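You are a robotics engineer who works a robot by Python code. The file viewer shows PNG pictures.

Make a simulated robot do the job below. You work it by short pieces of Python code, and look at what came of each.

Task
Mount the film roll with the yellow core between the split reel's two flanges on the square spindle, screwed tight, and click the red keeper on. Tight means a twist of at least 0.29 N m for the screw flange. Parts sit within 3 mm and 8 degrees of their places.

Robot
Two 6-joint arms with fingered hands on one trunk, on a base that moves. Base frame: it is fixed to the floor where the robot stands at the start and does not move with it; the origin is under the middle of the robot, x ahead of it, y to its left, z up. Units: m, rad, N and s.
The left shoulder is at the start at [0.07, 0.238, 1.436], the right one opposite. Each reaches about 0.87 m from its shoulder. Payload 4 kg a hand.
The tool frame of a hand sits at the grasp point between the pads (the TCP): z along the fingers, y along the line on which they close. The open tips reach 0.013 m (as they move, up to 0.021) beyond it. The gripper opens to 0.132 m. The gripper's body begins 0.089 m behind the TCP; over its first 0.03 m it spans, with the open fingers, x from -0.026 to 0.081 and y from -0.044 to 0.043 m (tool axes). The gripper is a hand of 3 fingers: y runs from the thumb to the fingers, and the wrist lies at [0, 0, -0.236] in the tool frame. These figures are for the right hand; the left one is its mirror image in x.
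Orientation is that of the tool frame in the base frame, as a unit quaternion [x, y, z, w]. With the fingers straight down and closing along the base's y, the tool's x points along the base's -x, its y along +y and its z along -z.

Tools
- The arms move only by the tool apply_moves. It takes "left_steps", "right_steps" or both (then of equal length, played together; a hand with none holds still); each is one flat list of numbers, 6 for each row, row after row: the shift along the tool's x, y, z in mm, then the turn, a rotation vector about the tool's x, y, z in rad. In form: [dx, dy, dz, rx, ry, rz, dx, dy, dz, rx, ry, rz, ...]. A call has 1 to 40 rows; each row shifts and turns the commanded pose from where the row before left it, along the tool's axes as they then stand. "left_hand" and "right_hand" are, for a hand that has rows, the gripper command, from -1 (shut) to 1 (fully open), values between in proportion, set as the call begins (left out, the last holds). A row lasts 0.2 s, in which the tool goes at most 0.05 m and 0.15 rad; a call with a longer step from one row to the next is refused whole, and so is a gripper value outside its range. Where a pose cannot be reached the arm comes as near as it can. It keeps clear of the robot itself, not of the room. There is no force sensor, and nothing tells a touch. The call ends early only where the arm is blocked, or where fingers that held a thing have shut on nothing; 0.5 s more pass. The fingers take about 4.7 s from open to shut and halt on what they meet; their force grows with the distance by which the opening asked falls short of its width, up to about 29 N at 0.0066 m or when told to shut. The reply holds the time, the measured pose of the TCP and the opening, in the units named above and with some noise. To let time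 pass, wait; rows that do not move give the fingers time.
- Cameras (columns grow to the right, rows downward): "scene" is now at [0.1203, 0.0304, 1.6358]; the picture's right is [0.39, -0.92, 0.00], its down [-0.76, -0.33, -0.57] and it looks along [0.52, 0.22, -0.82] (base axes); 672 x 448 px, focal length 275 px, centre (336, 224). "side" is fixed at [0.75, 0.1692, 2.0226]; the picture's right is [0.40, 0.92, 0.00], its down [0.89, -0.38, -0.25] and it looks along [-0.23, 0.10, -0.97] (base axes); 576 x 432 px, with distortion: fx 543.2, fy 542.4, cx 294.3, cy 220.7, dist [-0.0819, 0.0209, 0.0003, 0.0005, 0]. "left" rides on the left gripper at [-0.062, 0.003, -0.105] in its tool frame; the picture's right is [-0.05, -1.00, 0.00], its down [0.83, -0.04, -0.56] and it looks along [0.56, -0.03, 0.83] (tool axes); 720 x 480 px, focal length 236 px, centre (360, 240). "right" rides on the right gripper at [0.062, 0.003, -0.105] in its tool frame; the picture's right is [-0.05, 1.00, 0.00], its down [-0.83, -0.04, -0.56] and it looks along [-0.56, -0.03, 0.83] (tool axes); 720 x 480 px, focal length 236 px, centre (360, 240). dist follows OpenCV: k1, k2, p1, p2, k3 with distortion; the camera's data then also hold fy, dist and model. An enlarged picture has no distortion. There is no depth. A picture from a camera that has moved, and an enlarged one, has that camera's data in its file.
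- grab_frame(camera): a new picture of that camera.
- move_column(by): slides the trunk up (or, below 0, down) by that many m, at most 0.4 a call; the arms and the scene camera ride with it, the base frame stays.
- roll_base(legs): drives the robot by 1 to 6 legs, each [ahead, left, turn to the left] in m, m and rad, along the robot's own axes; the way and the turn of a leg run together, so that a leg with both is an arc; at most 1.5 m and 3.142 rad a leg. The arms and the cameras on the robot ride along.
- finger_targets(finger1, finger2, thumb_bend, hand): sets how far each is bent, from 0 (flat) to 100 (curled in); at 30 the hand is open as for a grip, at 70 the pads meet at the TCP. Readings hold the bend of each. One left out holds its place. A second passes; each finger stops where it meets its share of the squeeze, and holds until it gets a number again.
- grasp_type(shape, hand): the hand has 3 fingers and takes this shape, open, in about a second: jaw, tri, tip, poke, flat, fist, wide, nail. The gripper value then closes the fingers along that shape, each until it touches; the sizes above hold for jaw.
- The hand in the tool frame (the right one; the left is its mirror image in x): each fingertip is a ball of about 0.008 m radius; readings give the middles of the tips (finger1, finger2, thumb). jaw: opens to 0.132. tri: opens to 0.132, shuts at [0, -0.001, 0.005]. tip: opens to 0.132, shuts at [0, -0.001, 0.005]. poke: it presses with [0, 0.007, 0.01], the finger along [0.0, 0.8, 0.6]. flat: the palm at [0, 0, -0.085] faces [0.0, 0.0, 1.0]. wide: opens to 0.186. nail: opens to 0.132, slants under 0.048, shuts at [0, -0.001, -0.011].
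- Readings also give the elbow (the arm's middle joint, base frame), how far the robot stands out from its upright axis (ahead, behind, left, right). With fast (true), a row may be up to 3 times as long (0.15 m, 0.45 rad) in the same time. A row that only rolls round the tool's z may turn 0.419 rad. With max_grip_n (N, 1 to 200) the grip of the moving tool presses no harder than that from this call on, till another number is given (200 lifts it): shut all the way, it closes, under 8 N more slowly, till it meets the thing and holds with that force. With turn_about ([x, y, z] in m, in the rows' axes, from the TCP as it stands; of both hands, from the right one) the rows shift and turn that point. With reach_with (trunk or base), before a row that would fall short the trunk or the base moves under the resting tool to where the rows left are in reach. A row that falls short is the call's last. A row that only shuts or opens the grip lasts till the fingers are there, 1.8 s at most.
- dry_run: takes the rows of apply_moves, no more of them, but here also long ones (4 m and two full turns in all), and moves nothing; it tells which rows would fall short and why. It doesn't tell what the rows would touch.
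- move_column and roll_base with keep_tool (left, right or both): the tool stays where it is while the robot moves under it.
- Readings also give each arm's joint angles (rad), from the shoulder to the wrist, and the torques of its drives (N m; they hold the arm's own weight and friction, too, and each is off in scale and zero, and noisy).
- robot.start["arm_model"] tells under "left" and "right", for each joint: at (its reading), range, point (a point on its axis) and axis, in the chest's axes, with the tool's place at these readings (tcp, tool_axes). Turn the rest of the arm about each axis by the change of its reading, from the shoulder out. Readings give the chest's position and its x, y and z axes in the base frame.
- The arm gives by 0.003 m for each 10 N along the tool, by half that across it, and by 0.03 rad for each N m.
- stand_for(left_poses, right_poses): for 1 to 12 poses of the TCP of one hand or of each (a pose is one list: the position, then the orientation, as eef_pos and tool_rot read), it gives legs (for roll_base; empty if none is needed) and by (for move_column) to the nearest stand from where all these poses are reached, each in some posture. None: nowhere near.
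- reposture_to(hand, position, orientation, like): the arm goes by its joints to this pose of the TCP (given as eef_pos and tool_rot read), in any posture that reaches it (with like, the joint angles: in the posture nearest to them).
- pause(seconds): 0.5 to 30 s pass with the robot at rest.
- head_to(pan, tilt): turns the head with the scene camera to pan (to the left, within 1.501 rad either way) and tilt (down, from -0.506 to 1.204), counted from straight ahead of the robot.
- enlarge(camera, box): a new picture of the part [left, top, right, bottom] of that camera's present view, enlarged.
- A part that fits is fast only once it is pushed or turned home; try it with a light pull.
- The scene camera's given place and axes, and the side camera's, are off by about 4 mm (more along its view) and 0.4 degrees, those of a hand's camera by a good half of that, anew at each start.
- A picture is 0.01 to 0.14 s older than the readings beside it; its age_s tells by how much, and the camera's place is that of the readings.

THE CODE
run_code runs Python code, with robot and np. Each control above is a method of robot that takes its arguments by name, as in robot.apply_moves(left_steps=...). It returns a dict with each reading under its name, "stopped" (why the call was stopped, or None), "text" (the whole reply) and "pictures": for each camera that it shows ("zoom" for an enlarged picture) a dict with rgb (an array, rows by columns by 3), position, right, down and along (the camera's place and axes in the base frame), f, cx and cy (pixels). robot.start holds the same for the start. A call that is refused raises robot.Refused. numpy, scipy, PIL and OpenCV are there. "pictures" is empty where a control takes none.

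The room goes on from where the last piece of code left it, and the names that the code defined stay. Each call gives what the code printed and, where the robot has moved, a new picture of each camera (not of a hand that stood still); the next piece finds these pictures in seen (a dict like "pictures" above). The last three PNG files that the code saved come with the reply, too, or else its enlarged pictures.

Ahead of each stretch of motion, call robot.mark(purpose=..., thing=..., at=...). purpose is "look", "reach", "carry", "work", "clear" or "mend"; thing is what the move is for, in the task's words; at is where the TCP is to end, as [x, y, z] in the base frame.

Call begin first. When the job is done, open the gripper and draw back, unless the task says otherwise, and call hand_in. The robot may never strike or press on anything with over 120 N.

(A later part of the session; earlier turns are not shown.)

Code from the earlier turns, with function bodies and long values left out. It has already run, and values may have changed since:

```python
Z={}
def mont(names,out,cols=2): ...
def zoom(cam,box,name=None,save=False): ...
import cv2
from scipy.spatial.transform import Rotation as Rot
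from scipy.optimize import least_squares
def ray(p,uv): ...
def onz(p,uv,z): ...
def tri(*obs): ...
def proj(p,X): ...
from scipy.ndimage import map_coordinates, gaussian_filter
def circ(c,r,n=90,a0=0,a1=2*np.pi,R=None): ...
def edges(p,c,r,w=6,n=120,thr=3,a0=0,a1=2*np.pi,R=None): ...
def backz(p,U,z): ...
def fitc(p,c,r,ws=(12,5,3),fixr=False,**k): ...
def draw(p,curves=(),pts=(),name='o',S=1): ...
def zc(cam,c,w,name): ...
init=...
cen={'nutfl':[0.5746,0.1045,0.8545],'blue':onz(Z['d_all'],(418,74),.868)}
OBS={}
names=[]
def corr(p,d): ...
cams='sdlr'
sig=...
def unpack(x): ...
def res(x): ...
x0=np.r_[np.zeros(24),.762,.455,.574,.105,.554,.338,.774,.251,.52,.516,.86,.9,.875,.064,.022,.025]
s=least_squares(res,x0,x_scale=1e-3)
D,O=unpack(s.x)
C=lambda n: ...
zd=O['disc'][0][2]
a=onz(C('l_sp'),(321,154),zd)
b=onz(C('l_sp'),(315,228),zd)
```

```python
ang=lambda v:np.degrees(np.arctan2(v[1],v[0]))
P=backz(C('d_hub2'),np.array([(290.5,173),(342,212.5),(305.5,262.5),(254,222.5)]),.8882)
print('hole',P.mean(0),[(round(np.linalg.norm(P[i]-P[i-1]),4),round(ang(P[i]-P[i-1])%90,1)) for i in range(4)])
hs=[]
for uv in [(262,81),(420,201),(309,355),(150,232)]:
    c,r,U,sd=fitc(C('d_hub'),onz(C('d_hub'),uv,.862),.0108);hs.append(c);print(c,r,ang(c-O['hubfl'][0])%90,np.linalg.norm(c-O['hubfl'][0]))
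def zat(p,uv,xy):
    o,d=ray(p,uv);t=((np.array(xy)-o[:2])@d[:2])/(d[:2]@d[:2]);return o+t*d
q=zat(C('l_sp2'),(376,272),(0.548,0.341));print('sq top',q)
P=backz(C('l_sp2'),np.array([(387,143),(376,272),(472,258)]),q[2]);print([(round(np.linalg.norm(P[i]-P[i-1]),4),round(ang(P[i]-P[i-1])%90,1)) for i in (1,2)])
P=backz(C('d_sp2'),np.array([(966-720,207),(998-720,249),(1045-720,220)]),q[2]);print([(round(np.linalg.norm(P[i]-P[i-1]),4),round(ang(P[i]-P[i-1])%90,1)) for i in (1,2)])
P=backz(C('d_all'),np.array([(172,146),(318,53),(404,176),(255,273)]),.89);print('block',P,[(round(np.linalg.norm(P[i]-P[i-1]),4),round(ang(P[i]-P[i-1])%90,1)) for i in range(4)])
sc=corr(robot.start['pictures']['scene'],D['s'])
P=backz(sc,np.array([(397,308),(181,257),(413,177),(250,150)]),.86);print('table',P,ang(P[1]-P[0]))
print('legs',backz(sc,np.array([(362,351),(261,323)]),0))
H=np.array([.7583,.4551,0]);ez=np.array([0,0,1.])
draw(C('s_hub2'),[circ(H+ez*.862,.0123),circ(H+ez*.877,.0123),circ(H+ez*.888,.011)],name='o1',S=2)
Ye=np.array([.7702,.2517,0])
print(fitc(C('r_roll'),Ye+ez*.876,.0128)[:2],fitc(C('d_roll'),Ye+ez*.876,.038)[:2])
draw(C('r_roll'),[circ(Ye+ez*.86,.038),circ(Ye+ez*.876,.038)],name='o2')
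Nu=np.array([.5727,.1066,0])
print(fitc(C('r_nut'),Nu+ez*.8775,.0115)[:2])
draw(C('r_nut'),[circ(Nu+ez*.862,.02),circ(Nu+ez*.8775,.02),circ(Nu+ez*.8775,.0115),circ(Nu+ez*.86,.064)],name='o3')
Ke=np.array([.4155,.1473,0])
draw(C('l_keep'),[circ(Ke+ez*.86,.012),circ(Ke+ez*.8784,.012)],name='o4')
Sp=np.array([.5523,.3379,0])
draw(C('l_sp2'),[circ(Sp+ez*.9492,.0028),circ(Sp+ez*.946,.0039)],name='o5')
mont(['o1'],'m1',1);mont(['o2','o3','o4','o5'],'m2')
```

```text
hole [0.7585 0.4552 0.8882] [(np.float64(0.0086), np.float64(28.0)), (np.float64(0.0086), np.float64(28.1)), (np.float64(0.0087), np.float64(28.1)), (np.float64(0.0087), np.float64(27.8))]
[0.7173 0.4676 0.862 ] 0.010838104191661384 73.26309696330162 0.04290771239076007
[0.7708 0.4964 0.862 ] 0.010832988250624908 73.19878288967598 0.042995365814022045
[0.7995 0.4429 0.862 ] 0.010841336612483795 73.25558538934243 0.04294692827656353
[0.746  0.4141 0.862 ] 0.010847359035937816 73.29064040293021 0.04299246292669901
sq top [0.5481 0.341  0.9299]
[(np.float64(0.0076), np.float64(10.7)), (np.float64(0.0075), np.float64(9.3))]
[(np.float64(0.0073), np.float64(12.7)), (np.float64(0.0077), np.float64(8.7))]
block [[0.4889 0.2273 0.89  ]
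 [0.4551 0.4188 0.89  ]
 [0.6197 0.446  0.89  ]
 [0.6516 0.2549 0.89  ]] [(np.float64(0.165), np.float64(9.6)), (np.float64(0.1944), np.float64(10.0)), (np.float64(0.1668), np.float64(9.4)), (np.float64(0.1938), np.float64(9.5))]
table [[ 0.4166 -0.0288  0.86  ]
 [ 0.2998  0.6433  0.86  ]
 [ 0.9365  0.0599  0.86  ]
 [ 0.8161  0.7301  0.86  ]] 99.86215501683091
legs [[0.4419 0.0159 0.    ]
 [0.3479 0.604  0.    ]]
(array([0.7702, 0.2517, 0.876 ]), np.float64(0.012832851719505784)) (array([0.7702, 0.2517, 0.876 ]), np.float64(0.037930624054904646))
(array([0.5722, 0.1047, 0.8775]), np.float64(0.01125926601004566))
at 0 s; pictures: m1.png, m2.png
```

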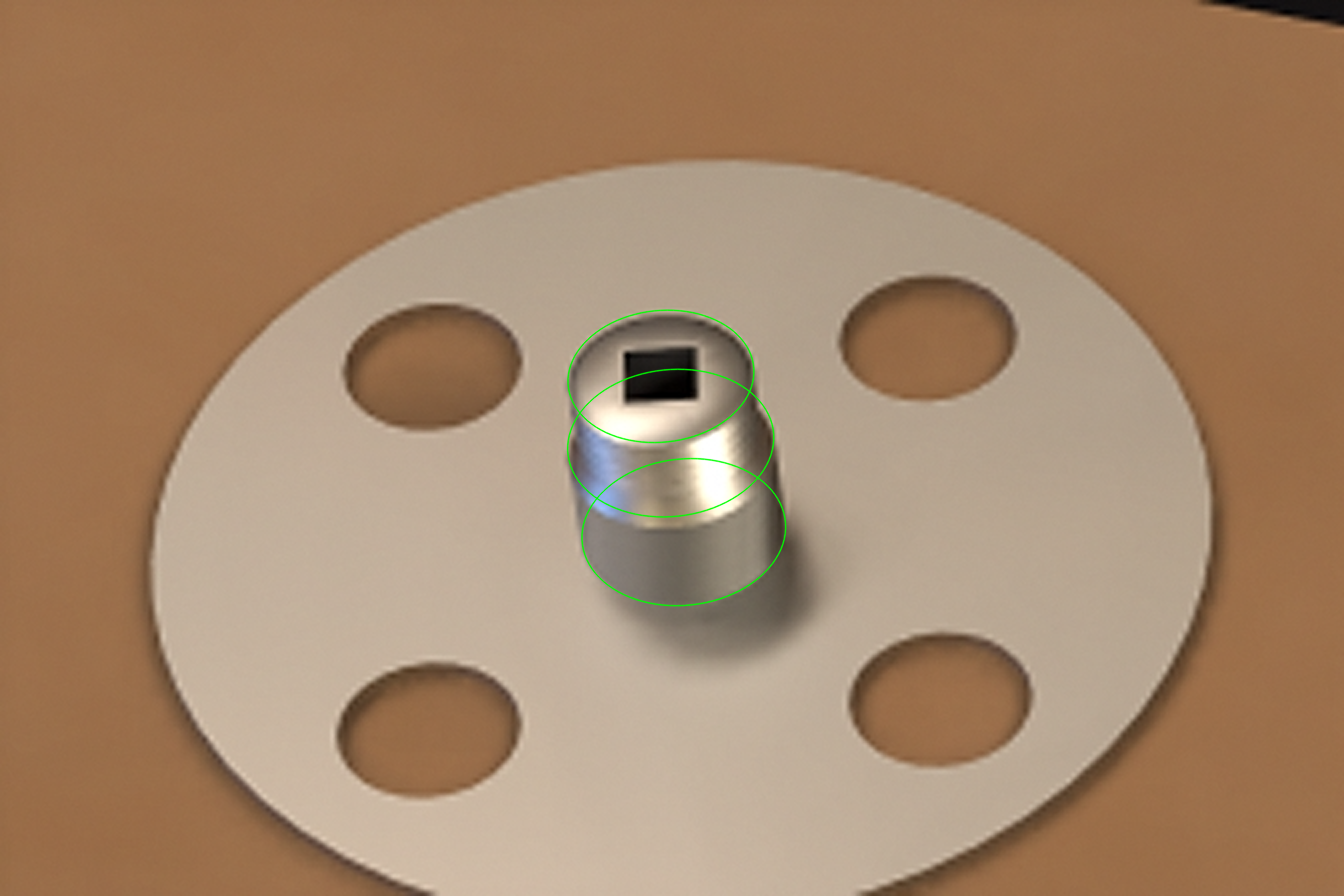

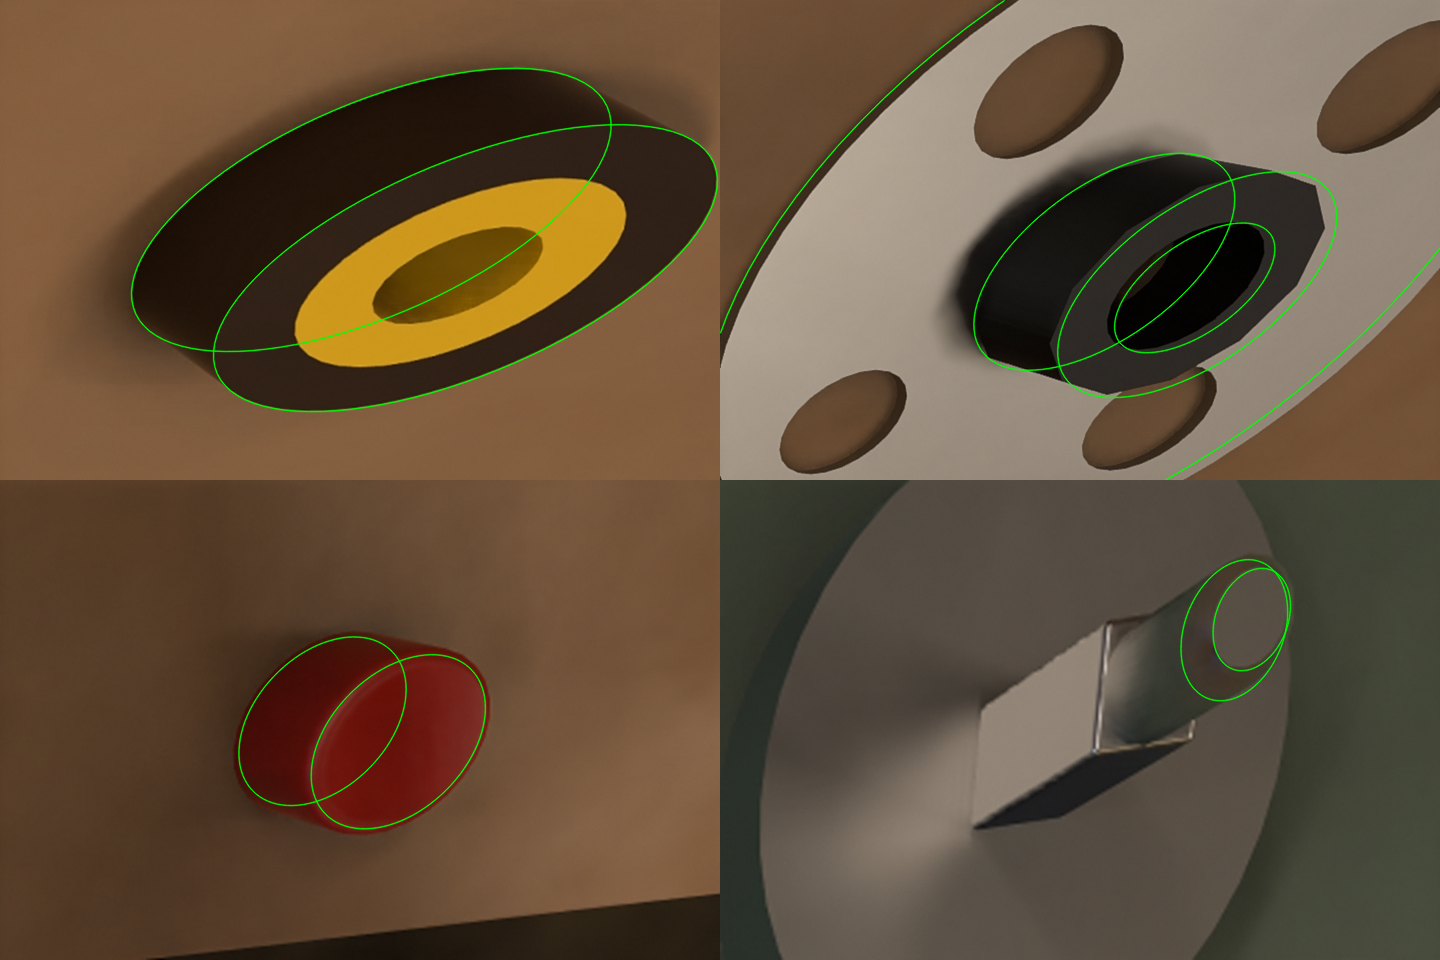

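```python
AM=robot.start['arm_model']['left']
at=np.array(AM['at']);PT=np.array(AM['point']);AX=np.array(AM['axis']);RG=np.array(AM['range'])
def fk(q,full=False):
    R=np.eye(3);t=np.zeros(3);pts=[];axs=[]
    for i in range(7):
        pts.append(R@PT[i]+t);axs.append(R@AX[i])
        if i==2: continue
        Ri=Rot.from_rotvec(AX[i]/np.linalg.norm(AX[i])*(q[i]-at[i])).as_matrix()
        t=R@(PT[i]-Ri@PT[i])+t;R=R@Ri
    p=R@np.array(AM['tcp'])+t;Rt=R@np.array(AM['tool_axes']).T
    return (p,Rt,np.array(pts),np.array(axs)) if full else (p,Rt)
R0=np.diag([-1.,1,-1])
def Rd(yaw): return Rot.from_euler('z',yaw,degrees=True).as_matrix()@R0
idx=[0,1,3,4,5,6]
def ik(p,R,q0):
    def f(x):
        q=np.zeros(7);q[idx]=x;pp,RR=fk(q)
        return np.r_[pp-p,.2*Rot.from_matrix(RR@R.T).as_rotvec()]
    s=least_squares(f,np.array(q0)[idx],method='lm');q=np.zeros(7);q[idx]=s.x
    return q,np.linalg.norm(s.fun)
T={'hub':H+ez*.878,'hubup':H+ez*.98,'sp':Sp+ez*.92,'spup':Sp+ez*.99,'roll':Ye+ez*.875,'rollup':Ye+ez*.97,'nut':Nu+ez*.876,'nutup':Nu+ez*.97,'keep':Ke+ez*.876,'keepup':Ke+ez*.97}
def test(bx,by,th,dz):
    Rb=Rot.from_euler('z',th).as_matrix();c=np.array([bx,by,1.436+dz])
    print('stand',bx,by,th,dz)
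    for k,p in T.items():
        q,e=ik(Rb.T@(p-c),Rb.T@Rd(0),[.5,.2,0,1.3,-2.8,1.8,-1.4]);print('  ',k,q.round(2),round(e,4))
test(.17,0,0,-.05);test(.17,-.05,0,0.0);test(.17,0,-.2,0.0)
poses=[list(map(float,p))+list(map(float,Rot.from_matrix(Rd(0)).as_quat())) for p in T.values()]
print(robot.stand_for(left_poses=poses)['text'])
sd=corr(robot.start['pictures']['side'],D['d'])
for z in (.1,.2,.3):print(backz(sd,np.array([(236,190),(135,247),(97,160),(185,108)]),z))
print(tri((C('d_all'),(54,76)),(corr(robot.start['pictures']['left'],D['l']),(432.5,173.5))))
```

```text
stand 0.17 0 0 -0.05
   hub [ 0.79  0.37  0.    0.55 -2.88  1.39 -1.89] 0.0
   hubup [ 0.73  0.43  0.    0.97 -2.82  1.74 -1.81] 0.0
   sp [-0.08  0.46  0.    1.96 -2.66  1.84 -1.39] 0.0
   spup [-0.01  0.57  0.    2.1  -2.5   2.   -1.26] 0.0
   roll [ 0.65  0.03  0.    0.88 -3.12  1.54 -1.59] 0.0
   rollup [ 0.66  0.03  0.    1.17 -3.11  1.83 -1.58] 0.0
   nut [-0.04 -0.46  0.    1.75 -3.6   1.7  -1.65] 0.0
   nutup [ 0.02 -0.61  0.    1.96 -3.79  1.91 -1.8 ] 0.0
   keep [-0.59 -0.6   0.    2.21 -3.63  1.53 -1.92] 0.0
   keepup [-0.67 -1.23  0.    2.46 -3.99  1.39 -2.41] 0.0
stand 0.17 -0.05 0 0.0
   hub [ 0.9   0.41  0.    0.19 -2.87  1.07 -2.02] 0.0219
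   hubup [ 0.85  0.46  0.    0.57 -2.84  1.49 -1.96] 0.0
   sp [-0.11  0.56  0.    1.77 -2.59  1.63 -1.47] 0.0
   spup [-0.1   0.7   0.    1.94 -2.43  1.75 -1.33] 0.0
   roll [ 0.75  0.11  0.    0.55 -3.06  1.3  -1.67] 0.0
   rollup [ 0.65  0.13  0.    1.01 -3.04  1.67 -1.64] 0.0
   nut [-0.04 -0.25  0.    1.66 -3.39  1.62 -1.59] 0.0
   nutup [-0.01 -0.34  0.    1.91 -3.49  1.89 -1.69] 0.0
   keep [-0.54 -0.21  0.    2.08 -3.32  1.54 -1.67] 0.0
   keepup [-0.53 -0.35  0.    2.37 -3.45  1.8  -1.82] 0.0
stand 0.17 0 -0.2 0.0
   hub [ 0.53  0.59  0.    0.65 -2.62  1.3  -1.85] 0.0
   hubup [ 0.41  0.72  0.    1.08 -2.49  1.61 -1.69] 0.0
   sp [-0.42  0.82  0.    1.95 -2.4   1.42 -1.1 ] 0.0
   spup [-0.53  1.23  0.    2.12 -2.13  1.28 -0.83] 0.0
   roll [ 0.46  0.25  0.    0.99 -2.91  1.47 -1.51] 0.0
   rollup [ 0.44  0.31  0.    1.31 -2.86  1.76 -1.45] 0.0
   nut [-0.13 -0.18  0.    1.77 -3.32  1.64 -1.41] 0.0
   nutup [-0.09 -0.25  0.    2.03 -3.41  1.92 -1.49] 0.0
   keep [-0.65 -0.25  0.    2.14 -3.34  1.48 -1.5 ] 0.0
   keepup [-0.68 -0.45  0.    2.44 -3.49  1.7  -1.71] 0.0
legs: None
by: None
[[ 0.1     0.2119  0.1   ]
 [ 0.1561 -0.2027  0.1   ]
 [-0.2171 -0.2242  0.1   ]
 [-0.2864  0.1544  0.1   ]]
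[[ 0.1338  0.2098  0.2   ]
 [ 0.187  -0.1833  0.2   ]
 [-0.1668 -0.2037  0.2   ]
 [-0.2325  0.1553  0.2   ]]
[[ 0.1676  0.2076  0.3   ]
 [ 0.2179 -0.1638  0.3   ]
 [-0.1165 -0.1831  0.3   ]
 [-0.1785  0.1561  0.3   ]]
(array([0.1433, 0.1185, 0.2507]), [0.0013, 0.0013])
at 0 s; pictures: scene, side
```

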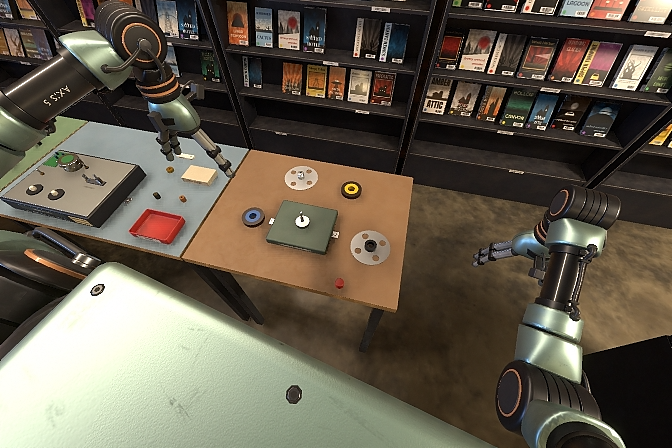

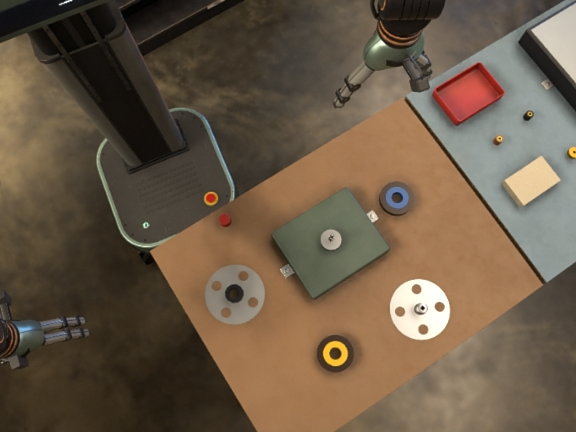

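```python
def ana(p,side,flip):
    # p: TCP in chest frame, hand straight down. returns q1,q2,q4,q5,q6 (mirror for right)
    w=np.array(p)+[0,0,.2363];w=w-[.0666,0,0];w[1]=(w[1] if side=='l' else -w[1])-.2377
    return w
# analytic set-up from model at zero
p,Rt,pts,axs=fk(np.zeros(7),True);print(pts,axs,p,Rt)
U=(pts[3]-pts[1])[[0,2]];F=(pts[5]-pts[3])[[0,2]];L1=np.linalg.norm(U);L2=np.linalg.norm(F)
aU=np.arctan2(U[0],-U[1]);aF=np.arctan2(F[0],-F[1])
def ana(p,side,flip):
    w=np.array(p)+[-.0666,0,.2363];w[1]=(w[1] if side=='l' else -w[1])-.2377
    c=(w@w-L1**2-L2**2)/(2*L1*L2)
    if abs(c)>1:return None
    q4=np.arccos(c)+aU-aF
    x=U[0]+L2*np.sin(q4+aF);d=-U[1]+L2*np.cos(q4+aF)
    if abs(w[1]/d)>1:return None
    q2=np.arcsin(w[1]/d);q1=np.arctan2(w[0],-w[2])-np.arctan2(x,d*np.cos(q2))
    R=Rot.from_euler('YXY',[-q1,q2,-q4]).as_matrix();v=R.T@[0,0,-1]
    q6=np.arccos(-v[2]);q5=np.arctan2(v[1],-v[0])
    if flip:q5=(q5+2*np.pi)%(2*np.pi)-np.pi
    return np.array([q1,q2,q4,q5,q6])
print(ana(np.array([.4023,.4668,-.2025]),'l',1),ana(np.array([.5398,-.239,-.4021]),'r',0))
T={'hub':H+ez*.878,'sp':Sp+ez*.918,'spup':Sp+ez*.99,'roll':Ye+ez*.875,'nut':Nu+ez*.876,'nutup':Nu+ez*.95,'keep':Ke+ez*.876,'keepup':Ke+ez*.93}
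def marg(x,side,flip,keys=None,show=False):
    bx,by,th,dz=x;Rb=Rot.from_euler('z',th).as_matrix();c=np.array([bx,by,1.436+dz]);m=9
    for k,p in T.items():
        if keys and k not in keys:continue
        q=ana(Rb.T@(p-c),side,flip)
        if show:print('  ',k,None if q is None else q.round(2))
        if q is None:m=-1;continue
        m=min(m,q[0]+1.15,q[1]+.3,1.2-q[1],(q[2]-.3)/2,2.51-q[2],2.862-abs(q[3]),2.007-q[4], q[1] if flip else 9)
    return m
import itertools
for side,flip,bys,ths in [('l',1,np.arange(-.25,.2,.04),np.arange(-.6,.31,.15)),('r',0,np.arange(.1,.65,.04),np.arange(-.15,.8,.15))]:
    out=[]
    for x in itertools.product(np.arange(.05,.26,.03),bys,ths,(0,-.04,-.08)):
        out.append((marg(x,side,flip),x))
    out.sort(key=lambda a:-a[0])
    for m,x in out[:8]:print(side,round(m,3),np.round(x,2))
    marg(out[0][1],side,flip,show=True)
```

```text
[[ 0.0666  0.1663  0.0008]
 [ 0.0666  0.2361  0.0009]
 [ 0.0669  0.2361 -0.0953]
 [ 0.0973  0.2364 -0.3195]
 [ 0.0676  0.2366 -0.4205]
 [ 0.0682  0.2368 -0.635 ]
 [ 0.0683  0.2369 -0.69  ]] [[ 0.     -1.     -0.0011]
 [ 1.      0.      0.0023]
 [ 0.      0.      0.    ]
 [-0.     -1.     -0.0012]
 [-0.0024 -0.0012  1.    ]
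 [-0.     -1.     -0.0012]
 [-0.0023 -0.0013  1.    ]] [ 0.0687  0.237  -0.8713] [[ 0.      1.      0.0023]
 [ 1.     -0.      0.0013]
 [ 0.0013  0.0023 -1.    ]]
[0.2176 1.4002 1.9442 1.6492 1.8353] [ 0.4764  0.0036  1.5238 -0.0035  2.0003]
l -0.293 [ 0.05  0.11 -0.45 -0.04]
l -0.334 [ 0.14  0.03 -0.3   0.  ]
l -0.341 [ 0.05  0.19 -0.6   0.  ]
l -0.351 [ 0.08  0.11 -0.45  0.  ]
l -0.353 [ 0.26 -0.13  0.15 -0.08]
l -0.355 [ 0.17 -0.01 -0.15  0.  ]
l -0.362 [ 0.14 -0.01 -0.15 -0.04]
l -0.404 [ 0.05  0.19 -0.6  -0.04]
   hub [0.71 0.66 0.43 2.63 1.3 ]
   sp [-0.26  0.86  1.9   2.32  1.53]
   spup [-0.3   1.18  2.05  2.05  1.47]
   roll [0.77 0.34 0.57 2.89 1.38]
   nut [ 0.19 -0.04  1.56 -3.1   1.74]
   nutup [ 0.23 -0.05  1.74 -3.09  1.97]
   keep [-0.32 -0.23  2.06 -2.92  1.73]
   keepup [-0.29 -0.29  2.21 -2.85  1.89]
r 0.016 [0.17 0.42 0.3  0.  ]
r 0.009 [0.14 0.22 0.75 0.  ]
r 0.006 [0.14 0.42 0.3  0.  ]
r 0.003 [0.17 0.54 0.   0.  ]
r 0.001 [0.14 0.34 0.45 0.  ]
r -0.021 [0.14 0.5  0.15 0.  ]
r -0.03 [0.11 0.38 0.45 0.  ]
r -0.031 [ 0.2   0.58 -0.15  0.  ]
   hub [ 0.59 -0.18  0.82  0.15  1.42]
   sp [-0.23 -0.21  1.99  0.21  1.76]
   spup [-0.18 -0.28  2.18  0.3   1.97]
   roll [ 0.38  0.21  1.13 -0.19  1.52]
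   nut [-0.44  0.75  1.84 -0.68  1.33]
   nutup [-0.57  1.11  2.05 -0.92  1.26]
   keep [-0.89  0.62  2.17 -0.4   1.21]
   keepup [-1.01  0.94  2.35 -0.48  1.19]
at 0 s; pictures: none, as the robot has not moved
```

```python
out=[]
for x in itertools.product(np.arange(.11,.24,.015),np.arange(-.16,.1,.02),np.arange(-.3,.31,.1),(0.02,0,-.02,-.04,-.06)):
    out.append((marg(x,'l',0),x))
out.sort(key=lambda a:-a[0])
for m,x in out[:14]:print(round(m,3),np.round(x,3))
def chk(x,yaw=0):
    bx,by,th,dz=x;Rb=Rot.from_euler('z',th).as_matrix()
    for k,p in T.items():
        pp=Rb.T@(p-[bx,by,dz])
        r=robot.stand_for(left_poses=[list(map(float,pp))+list(map(float,Rot.from_matrix(Rd(yaw)).as_quat()))])
        print(k,ana(pp-[0,0,1.436],'l',0),r['text'].replace('\n',' '))
chk((.185,-.04,0,-.03))
```

```text
0.028 [ 0.23 -0.08  0.    0.  ]
0.027 [ 0.215 -0.04  -0.1    0.02 ]
0.005 [ 0.2  -0.04 -0.1   0.02]
-0.001 [ 0.215 -0.08   0.    -0.02 ]
-0.005 [ 0.125 -0.    -0.2   -0.04 ]
-0.014 [ 0.14 -0.   -0.2  -0.02]
-0.015 [ 0.17 -0.   -0.2   0.02]
-0.017 [ 0.155 -0.    -0.2    0.   ]
-0.018 [ 0.2  -0.04 -0.1   0.  ]
-0.02 [ 0.185 -0.04  -0.1    0.   ]
-0.033 [ 0.17 -0.04 -0.1  -0.04]
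-0.036 [ 0.11  0.04 -0.3  -0.02]
-0.039 [ 0.23 -0.06  0.    0.02]
-0.04 [ 0.185 -0.04  -0.1   -0.02 ]
hub None legs: [[0.075, 0.075, 0.0]] by: -0.1
sp [-0.1652  0.6142  1.9089 -0.609   1.6833] legs: [] by: 0.0
spup [-0.1355  0.7954  2.0654 -0.8092  1.7827] legs: [] by: 0.0
roll [ 0.6046  0.1002  0.8974 -0.0826  1.5046] legs: [[0.075, 0.0, 0.0]] by: -0.1
nut [-0.0855 -0.3309  1.7895  0.3321  1.6922] legs: [[0.0, -0.075, 0.0]] by: 0.0
nutup [-0.0515 -0.4221  1.9775  0.4453  1.8893] legs: [[0.0, -0.075, 0.0]] by: 0.0
keep [-0.6053 -0.3277  2.2064  0.2679  1.5751] legs: [[0.0, -0.075, 0.0]] by: 0.0
keepup [-0.6089 -0.4555  2.3702  0.3725  1.7006] legs: [[0.0, -0.075, 0.0]] by: 0.0
at 0 s; pictures: scene, side
```

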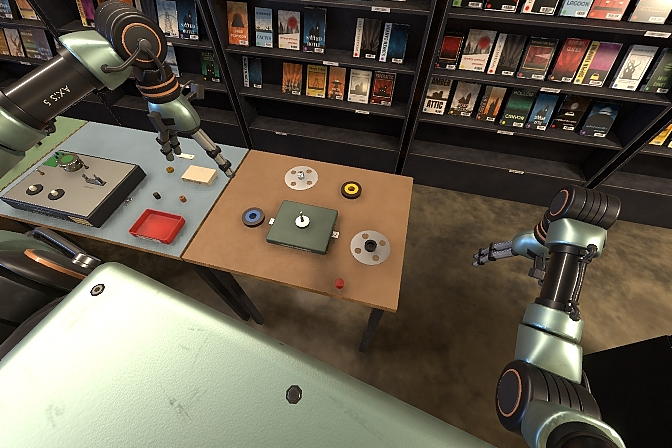

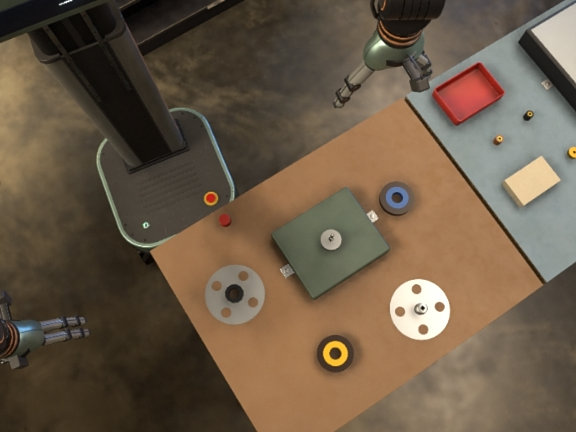

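```python
def marg2(x,side,flip,keys=None,show=False,q2min=-.2):
    bx,by,th=x;Rb=Rot.from_euler('z',th).as_matrix();m=9
    for k,p in T.items():
        if keys and k not in keys:continue
        best=(-1,None,None)
        for dz in (.05,0,-.05,-.1,-.15):
            q=ana(Rb.T@(p-[bx,by,1.436+dz]),side,flip)
            if q is None:continue
            mm=min(q[0]+1.15,q[1]-q2min,1.3-q[1],(q[2]-.5)/2,2.51-q[2],2.862-abs(q[3]),2.007-q[4], q[1] if flip else 9)-abs(dz)*.1
            if mm>best[0]:best=(mm,dz,q)
        if show:print('  ',k,best)
        m=min(m,best[0])
    return m
out=[(marg2(x,'r',0),x) for x in itertools.product(np.arange(.08,.22,.03),np.arange(.2,.7,.04),np.arange(0,.8,.15))]
out.sort(key=lambda a:-a[0])
for m,x in out[:8]:print(round(m,3),np.round(x,3))
marg2(out[0][1],'r',0,show=True)
st=robot.start
pr=np.array(st['right_eef_pos']);Rr=Rot.from_quat(st['right_tool_rot']).as_matrix()
def dry(pts):
    p=pr;rows=[]
    for q in pts:
        rows+=list(Rr.T@(np.array(q)-p)*1000)+[0,0,0];p=np.array(q)
    return robot.dry_run(right_steps=[float(v) for v in rows])['text']
print(dry([[.42,-.238+.02*i,.95] for i in range(9)]))
print(dry([[.58,-.238+.02*i,.9] for i in range(12)]))
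print(dry([[.56+.01*i,-.2,.878] for i in range(12)]))
```

```text
0.177 [0.08 0.44 0.45]
0.158 [0.08 0.48 0.3 ]
0.149 [0.08 0.24 0.75]
0.149 [0.08 0.4  0.45]
0.147 [0.14 0.4  0.45]
0.147 [0.11 0.48 0.3 ]
0.146 [0.08 0.32 0.6 ]
0.146 [0.08 0.52 0.3 ]
   hub (np.float64(0.20468179863581942), -0.1, array([ 0.7234,  0.0822,  0.9294, -0.0618,  1.6543]))
   sp (np.float64(0.3915505755540155), 0.05, array([-0.1042,  0.1981,  1.7175, -0.1972,  1.6104]))
   spup (np.float64(0.17735132268158516), 0.05, array([-0.0909,  0.2537,  1.927 , -0.2612,  1.8246]))
   roll (np.float64(0.292287032326338), -0.1, array([ 0.5186,  0.4953,  1.1046, -0.4278,  1.6702]))
   nut (np.float64(0.4591493046337637), 0.05, array([-0.3237,  0.7788,  1.4283, -0.8189,  1.1476]))
   nutup (np.float64(0.22455924710942432), 0.05, array([-0.5012,  1.0704,  1.6785, -1.0225,  1.1236]))
   keep (np.float64(0.3602238869301976), 0.05, array([-0.7848,  0.7405,  1.8721, -0.5929,  1.0241]))
   keepup (np.float64(0.19592770179503216), 0.05, array([-0.9491,  1.0512,  2.06  , -0.6707,  0.95  ]))
right hand would fall short: row 4, 5, 6, 7, 8, 9 (row 4: the arm would meet the robot's body; short by 0.012 m and 0.0 rad; no clear posture reaches the last pose from here; it does with the base 0.141 m ahead and 0.141 to the left; it does with the tool turned by [0.524, 0.0, 0.0] rad about the base axes; with reach_with the robot looks for a place from which the rows are in reach)
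right fingertips at the last pose, as now bent (base frame): [[0.408, -0.005, 0.945], [0.432, -0.005, 0.945], [0.42, -0.154, 0.946]]
right hand would fall short: row 9, 10, 11, 12 (row 9: the arm would meet the robot's body; short by 0.012 m and 0.0 rad; no clear posture reaches the last pose from here; it does with the base 0.0 m ahead and 0.2 to the left; with reach_with the robot looks for a place from which the rows are in reach)
right fingertips at the last pose, as now bent (base frame): [[0.568, 0.055, 0.895], [0.592, 0.055, 0.895], [0.58, -0.094, 0.896]]
right hand would fall short: row 8, 9, 10, 11, 12 (row 8: the arm is stretched; short by 0.009 m and 0.0 rad; the last pose is in reach with the trunk moved by -0.1 m; with reach_with the robot looks for a place from which the rows are in reach)
right fingertips at the last pose, as now bent (base frame): [[0.658, -0.127, 0.873], [0.682, -0.127, 0.873], [0.67, -0.276, 0.874]]
at 0 s; pictures: scene, side
```

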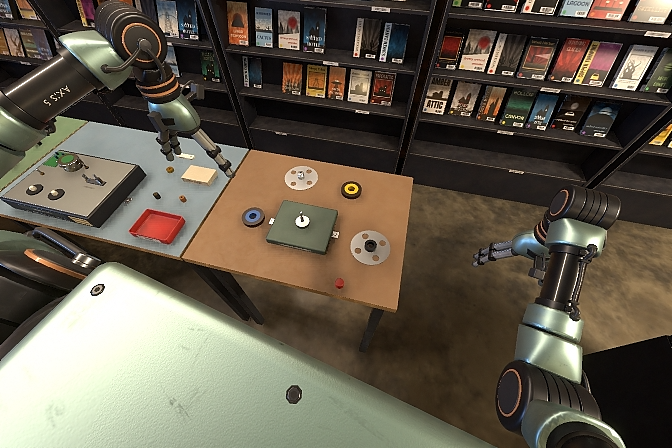

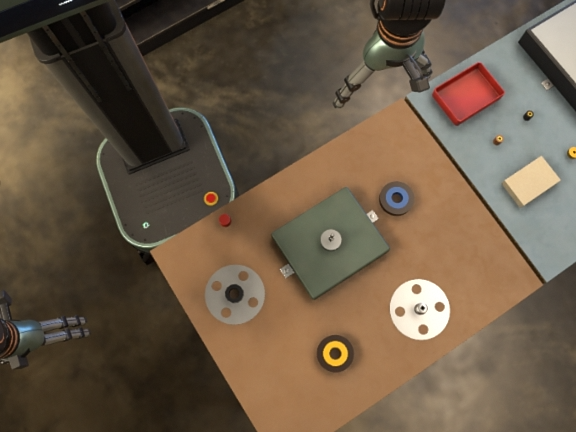

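```python
def marg3(x,show=False):
    bx,by,th,dz=x;Rb=Rot.from_euler('z',th).as_matrix();m=9
    for k,p in T.items():
        q=ana(Rb.T@(p-[bx,by,1.436+dz]),'r',0)
        if show:print('  ',k,q,Rb.T@(p-[bx,by,0]))
        if q is None:return -1
        m=min(m,q[0]+1.15,q[1]+.2,(1.5-q[1])/3,(q[2]-.45)/2,2.51-q[2],2.007-q[4])
    return m
out=[(marg3(x),x) for x in itertools.product(np.arange(.08,.19,.02),np.arange(.2,.6,.02),np.arange(.2,.8,.1),(0,-.03))]
out.sort(key=lambda a:-a[0])
for m,x in out[:14]:print(round(m,3),np.round(x,3))
marg3((.13,.37,.5,0),True)
zc('scene',(235,290),150,'leg');zc('right',(360,260),480,'fing');mont(['leg','fing'],'m1')
```

```text
0.0 [0.14 0.42 0.3  0.  ]
-0.001 [0.14 0.3  0.6  0.  ]
-0.003 [0.16 0.44 0.3  0.  ]
-0.005 [0.18 0.44 0.3  0.  ]
-0.01 [0.16 0.48 0.2  0.  ]
-0.01 [0.14 0.4  0.4  0.  ]
-0.011 [0.14 0.38 0.4  0.  ]
-0.012 [0.14 0.44 0.3  0.  ]
-0.013 [0.14 0.48 0.2  0.  ]
-0.013 [0.14 0.34 0.5  0.  ]
-0.015 [0.12 0.4  0.4  0.  ]
-0.016 [0.12 0.36 0.5  0.  ]
-0.017 [0.12 0.42 0.4  0.  ]
-0.024 [0.16 0.46 0.2  0.  ]
   hub [ 0.6625 -0.0193  0.7188  0.0155  1.3815] [ 0.5922 -0.2265  0.878 ]
   sp [-0.1758 -0.0311  1.9623  0.0314  1.7863] [ 0.3552 -0.2306  0.918 ]
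   spup [-0.1197 -0.0407  2.1438  0.0449  2.0236] [ 0.3552 -0.2306  0.99  ]
   roll [ 0.3517  0.3628  1.107  -0.3409  1.4862] [ 0.5051 -0.4107  0.875 ]
   nut [-0.586   0.9052  1.8499 -0.7918  1.1703] [ 0.2622 -0.4434  0.876 ]
   nutup None [ 0.2622 -0.4434  0.95  ]
at 0 s; pictures: m1.png
```

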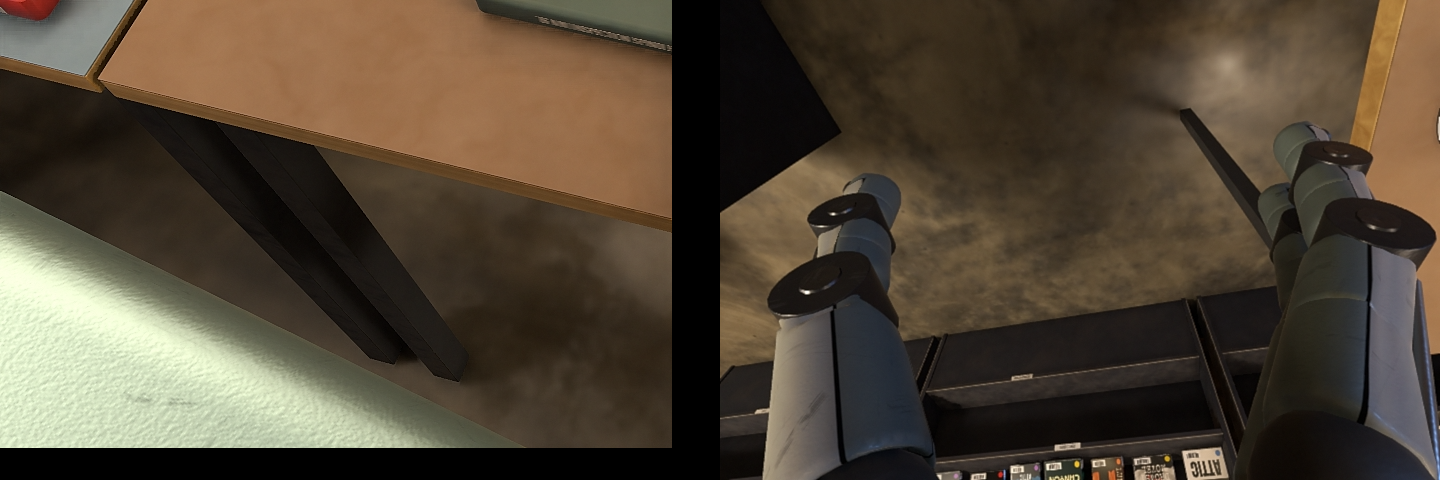

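```python
th=.6;V=np.array([[np.sin(th),-(1-np.cos(th))],[1-np.cos(th),np.sin(th)]])/th
al=np.linalg.solve(V,[.13,.33]);print(al)
robot.mark(purpose='reach',thing='lower flange of the split reel',at=[0.712,0.442,1.032])
r=robot.roll_base(legs=[[float(al[0]),float(al[1]),th]]);print(r['text'])
robot.mark(purpose='look',thing='spindle and reel parts',at=[float(v) for v in r['right_eef_pos']])
r=robot.head_to(pan=-0.5,tilt=0.965);print(r['text'])
```

```text
[0.2251 0.281 ]
clock: 3.0
left_eef_pos: [0.2018, 0.9493, 1.2295]
left_tool_rot: [-0.296, 0.955, -0.003, -0.001]
left_opening: 0.1319
left_shape: jaw
left_bend: [30.0, 30.0, 30.0]
left_fingertips: [[-0.012, 0.0742, 0.0052], [0.0117, 0.0738, 0.005], [-0.0005, -0.0747, 0.0039]]
left_joint angles: [0.199, 1.421, 0.0, 1.944, -1.635, 1.81, -1.189]
left_joint torques: [7.14, 12.7, -0.04, 0.31, -0.02, 0.31, 0.0]
left_elbow: [-0.0948, 0.8494, 1.3908]
right_eef_pos: [0.7121, 0.4429, 1.031]
right_tool_rot: [-0.295, 0.956, -0.002, -0.001]
right_opening: 0.1319
right_shape: jaw
right_bend: [30.0, 30.0, 30.0]
right_fingertips: [[0.0123, 0.0738, 0.0051], [-0.0119, 0.0735, 0.0047], [0.0005, -0.0749, 0.0047]]
right_joint angles: [0.473, 0.0, 0.0, 1.527, 0.0, -2.0, -1.571]
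right_joint torques: [13.4, 1.19, 0.13, 5.79, -0.03, -0.07, 0.01]
right_elbow: [0.4634, 0.2725, 1.1647]
trunk travel left (down, up): [-0.882, 0.058]
robot x, y, heading: [0.1335, 0.3293, 0.598]
stands out: [0.584, 0.247, 0.625, 0.322]
chest position: [0.1309, 0.3354, 1.4362]
chest axes: [[0.8256, 0.5643, -0.0026], [-0.5643, 0.8256, -0.0018], [0.0012, 0.0029, 1.0]]
head pan, tilt: [0.405, 0.965]
clock: 4.6
left_eef_pos: [0.202, 0.9483, 1.2297]
left_tool_rot: [-0.296, 0.955, -0.002, -0.001]
left_opening: 0.1319
left_shape: jaw
left_bend: [30.0, 30.0, 30.0]
left_fingertips: [[-0.012, 0.0742, 0.0052], [0.0117, 0.0738, 0.005], [-0.0005, -0.0747, 0.0039]]
left_joint angles: [0.199, 1.421, 0.0, 1.944, -1.637, 1.81, -1.19]
left_joint torques: [7.71, 12.33, 0.34, 0.12, -0.12, 0.36, -0.06]
left_elbow: [-0.0948, 0.8494, 1.3908]
right_eef_pos: [0.7129, 0.4412, 1.0312]
right_tool_rot: [-0.295, 0.956, -0.001, -0.001]
right_opening: 0.1319
right_shape: jaw
right_bend: [30.0, 30.0, 30.0]
right_fingertips: [[0.0123, 0.0738, 0.0051], [-0.0119, 0.0735, 0.0047], [0.0005, -0.0749, 0.0047]]
right_joint angles: [0.475, 0.0, 0.0, 1.527, -0.002, -2.0, -1.571]
right_joint torques: [13.89, 0.71, 0.13, 5.5, -0.13, 0.01, 0.01]
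right_elbow: [0.4634, 0.2725, 1.1647]
trunk travel left (down, up): [-0.882, 0.058]
robot x, y, heading: [0.1335, 0.3292, 0.596]
stands out: [0.584, 0.247, 0.624, 0.322]
chest position: [0.1305, 0.3331, 1.4359]
chest axes: [[0.8257, 0.5642, -0.0023], [-0.5642, 0.8257, -0.001], [0.0013, 0.0022, 1.0]]
head pan, tilt: [-0.499, 0.965]
at 5 s; pictures: scene, right, left, side
```

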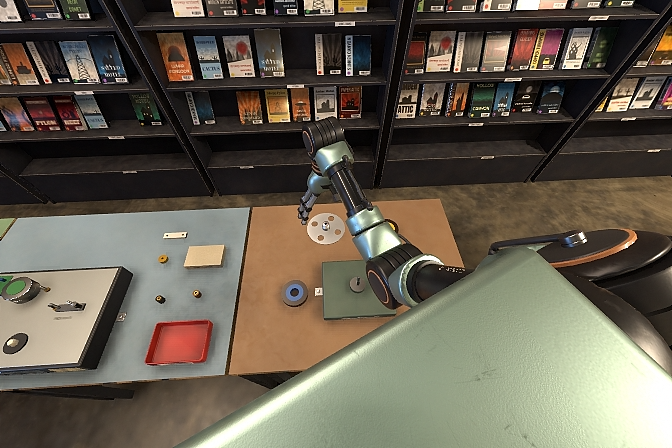

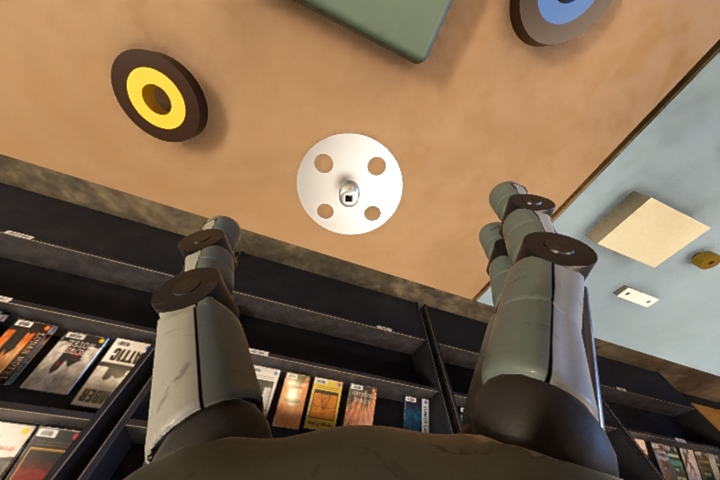

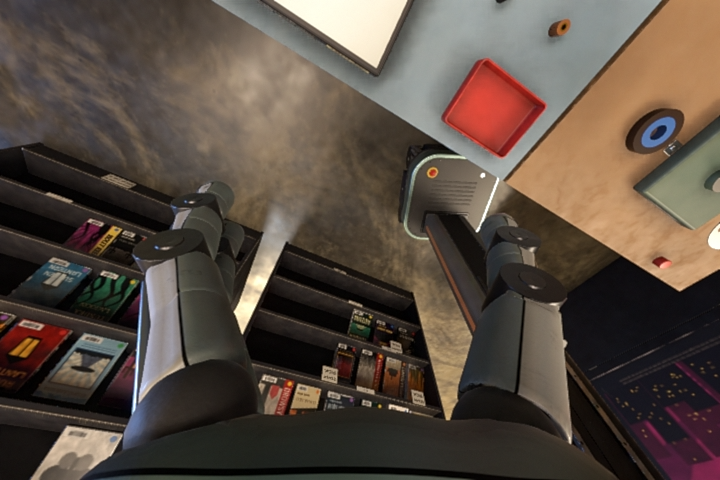

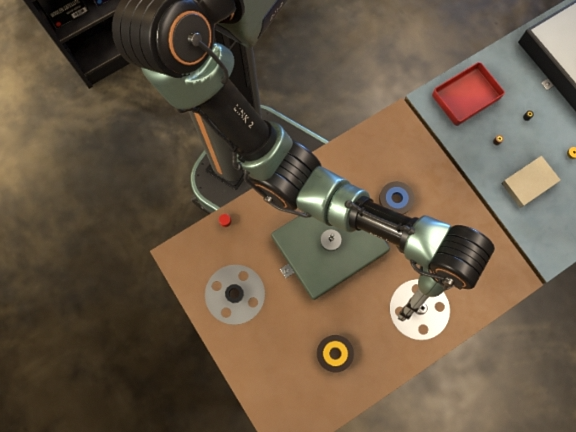

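```python
def getB(p):
    B=np.stack([p['right'],p['down'],p['along']],1);u,_,vt=np.linalg.svd(B);return u@vt
def setpose(p,o,B): return dict(p,position=o,right=B[:,0],down=B[:,1],along=B[:,2])
g=[robot.grab_frame(camera='right') for i in range(5)]
print(g[0].keys());print(g[0]['text'])
for x in g:print(x['pictures']['right']['position'],x['pictures']['right']['along'],x['pictures']['right']['right'])
def zoomon(cam,base,P,name,pad=1.15,minw=None):
    U=proj(base,P);H_,W_=base['rgb'].shape[:2]
    U=U[(U[:,0]>0)&(U[:,0]<W_)&(U[:,1]>0)&(U[:,1]<H_)]
    if len(U)<3:return None
    lo,hi=U.min(0),U.max(0);w=max((hi-lo)[0],(hi-lo)[1]*W_/H_)*pad+16
    return zc(cam,(lo+hi)/2,float(min(W_,max(w,minw or W_/6))),name)
def holes(c,a): return [np.array(c)+.043*np.array([np.cos(np.radians(a+90*i)),np.sin(np.radians(a+90*i)),0]) for i in range(4)]
W={'hubfl':[(H+ez*.862,.06395)]+[(h,.01084) for h in hs],
   'yel':[(Ye+ez*.876,.025)],'blue':[(np.array(O['blue'][0]),.025)],'nutfl':[(Nu+ez*.862,.06395)],'disc':[(Sp+ez*.9019,.02203)]}
W['hubfl'][0]=(np.array(O['hubfl'][0]),.06395)
CAL=[]
def campose(keys,cam='right',d0=None,ws=(14,6,3),keep=True):
    raw=robot.grab_frame(camera=cam)['pictures'][cam]
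    b=corr(raw,D['r'] if d0 is None else d0);o,B=b['position'],getB(b)
    zs={k:zoomon(cam,b,circ(*W[k][0]),'z_'+k) for k in keys};zs={k:v for k,v in zs.items() if v is not None}
    for w in ws:
        E=[(k,c,r,edges(setpose(zs[k],o,B),c,r,w,n=120 if r>.015 else 50,thr=6)) for k in zs for c,r in W[k]]
        def f(x):
            B2=Rot.from_rotvec(x[3:]).as_matrix()@B
            return np.concatenate([np.linalg.norm(backz(setpose(zs[k],o+x[:3],B2),U,c[2])[:,:2]-c[:2],axis=1)-r for k,c,r,U in E if len(U)])
        s=least_squares(f,np.zeros(6),loss='cauchy',f_scale=.0003*w/4,x_scale=1e-3)
        o=o+s.x[:3];B=Rot.from_rotvec(s.x[3:]).as_matrix()@B
    ok=abs(s.fun)<.0004;Br=getB(raw)
    d=np.r_[Br.T@(o-raw['position']),Rot.from_matrix(Br.T@B).as_rotvec()]
    print('n',ok.sum(),len(ok),'sd',s.fun[ok].std().round(5),'dpos(world)',o-raw['position'],'d(cam)',d)
    for k in zs:draw(setpose(zs[k],o,B),[circ(c,r) for c,r in W[k]],name='o_'+k)
    if keep:CAL.append((raw['position'],Br,o,B))
    return setpose(raw,o,B),d
cp,d=campose(['hubfl','yel','blue'])
mont(['o_hubfl','o_yel','o_blue'],'m1')
```

```text
dict_keys(['stopped', 'text', 'taken', 'pictures'])
taken
[0.659  0.4098 1.1366] [ 0.4743  0.2875 -0.8321] [-0.5204  0.8539 -0.0015]
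[0.659  0.4098 1.1366] [ 0.4743  0.2875 -0.8321] [-0.5204  0.8539 -0.0015]
[0.659  0.4098 1.1366] [ 0.4743  0.2875 -0.8321] [-0.5204  0.8539 -0.0015]
[0.659  0.4098 1.1366] [ 0.4743  0.2875 -0.8321] [-0.5204  0.8539 -0.0015]
[0.659  0.4098 1.1366] [ 0.4743  0.2875 -0.8321] [-0.5204  0.8539 -0.0015]
n 482 482 sd 7e-05 dpos(world) [ 0.0001  0.0007 -0.0012] d(cam) [ 0.0005 -0.0003  0.0013  0.0026 -0.0021  0.002 ]
at 5 s; pictures: m1.png
```

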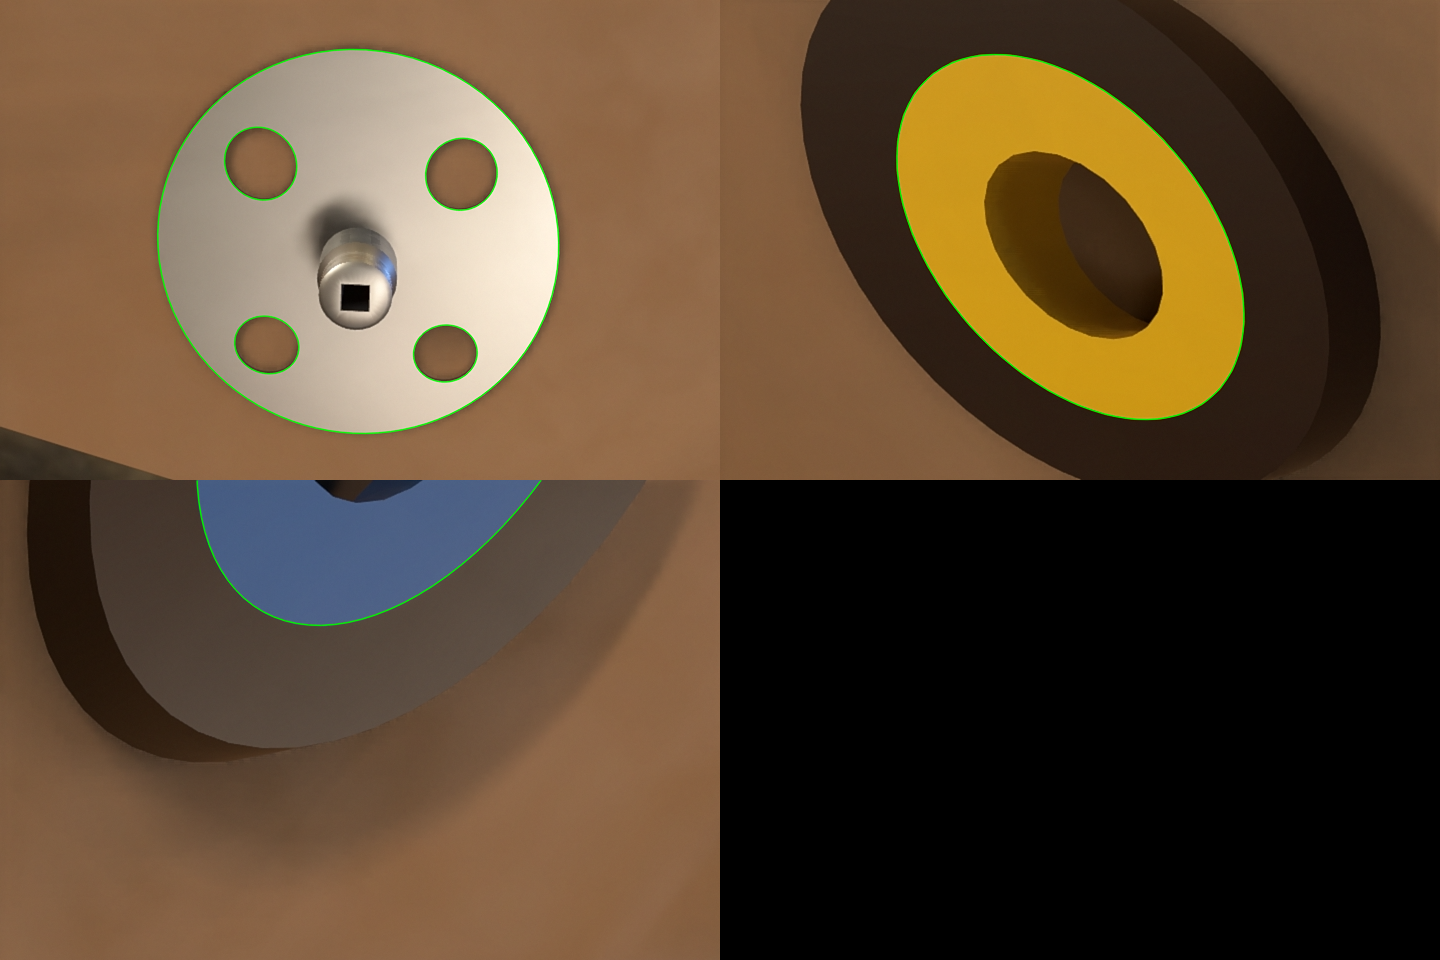

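```python
S={'r':r};LOG=[]
def cur():
    r=S['r'];return np.array(r['right_eef_pos']),Rot.from_quat(r['right_tool_rot']).as_matrix()
def yawof(R): return ang(-R[:,0])
def gv(w): return float(np.clip(2*w/.132-1,-1,1))
def show(r):
    p,R=cur()
    print('t',r['clock'],'p',p,'yaw %.1f'%yawof(R),'z',R[:,2],'open',r['right_opening'],'stop',r['stopped'],'\n  q',r['right_joint angles'],'tq',r['right_joint torques'],'\n  tips',r['right_fingertips'],'chest',r['chest position'])
def rows_from(poses,p,R):
    rows=[]
    for p2,R2 in poses:
        rows+=list(R.T@(p2-p)*1000)+list(Rot.from_matrix(R.T@R2).as_rotvec());p,R=p2,R2
    return [float(v) for v in rows]
def run(rows,quiet=False,**k):
    r=robot.apply_moves(right_steps=[float(v) for v in rows],**k);S['r']=r;LOG.append(r)
    if not quiet:show(r)
    return r
from math import comb
def path(ctrl,dyaw,n,p,R,Rend=None):
    # Bezier path through control points with smooth timing; turn by dyaw (deg) about the vertical, plus any levelling to Rend
    P=[p]+[np.array(c,float) for c in ctrl];m=len(P)-1
    Rz=lambda a:Rot.from_euler('z',a,degrees=True).as_matrix()
    ex=np.zeros(3) if Rend is None else Rot.from_matrix(Rend@(Rz(dyaw)@R).T).as_rotvec()
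    out=[]
    for i in range(1,n+1):
        t=i/n;s=t*t*(3-2*t)
        out.append((sum(comb(m,j)*s**j*(1-s)**(m-j)*P[j] for j in range(m+1)),Rot.from_rotvec(ex*s).as_matrix()@Rz(dyaw*s)@R))
    return out
def go(ctrl,n,dyaw=0,Rend=None,dry=False,start=None,**k):
    p,R=cur() if start is None else start
    rows=rows_from(path(ctrl,dyaw,n,p,R,Rend),p,R)
    A=np.array(rows).reshape(-1,6)
    if dry:
        print('max step',np.linalg.norm(A[:,:3],axis=1).max(),np.linalg.norm(A[:,3:],axis=1).max());print(robot.dry_run(right_steps=rows)['text']);return
    return run(rows,**k)
def mark(pu,th,p): robot.mark(purpose=pu,thing=th,at=[round(float(v),4) for v in p])
Rg=Rd(34.3);pg=H+ez*.8915-Rg[:,1]*.002
go([pg+ez*.06,pg],12,Rend=Rg,dry=True)
mark('reach','lower flange of the split reel',pg)
go([pg+ez*.08,pg+ez*.025],13,Rend=Rg,right_hand=gv(.046))
cp,d=campose(['hubfl','yel'],d0=d)
```

```text
max step 18.833566227307273 0.00035013572274103565
every row is in reach
right fingertips at the last pose, as now bent (base frame): [[0.707, 0.508, 0.887], [0.727, 0.521, 0.887], [0.801, 0.392, 0.888]]
t 8.0 p [0.7587 0.4541 0.9163] yaw 34.3 z [-0.0013 -0.0025 -1.    ] open 0.0453 stop None 
  q [0.586, 0.03, 0.0, 0.981, 0.024, -1.567, -1.588] tq [15.2, 1.77, 0.02, 6.03, -0.06, -0.04, -0.03] 
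  tips [[0.0112, 0.0311, 0.0053], [-0.0117, 0.0309, 0.0046], [-0.0001, -0.0324, 0.0041]] chest [0.1307, 0.3332, 1.4359]
n 299 301 sd 8e-05 dpos(world) [ 0.0002  0.0009 -0.0004] d(cam) [ 0.0007  0.0003  0.0007  0.0015 -0.0014  0.0038]
at 8 s; pictures: scene, right, side, 061_zoom.png, 062_zoom.png
```

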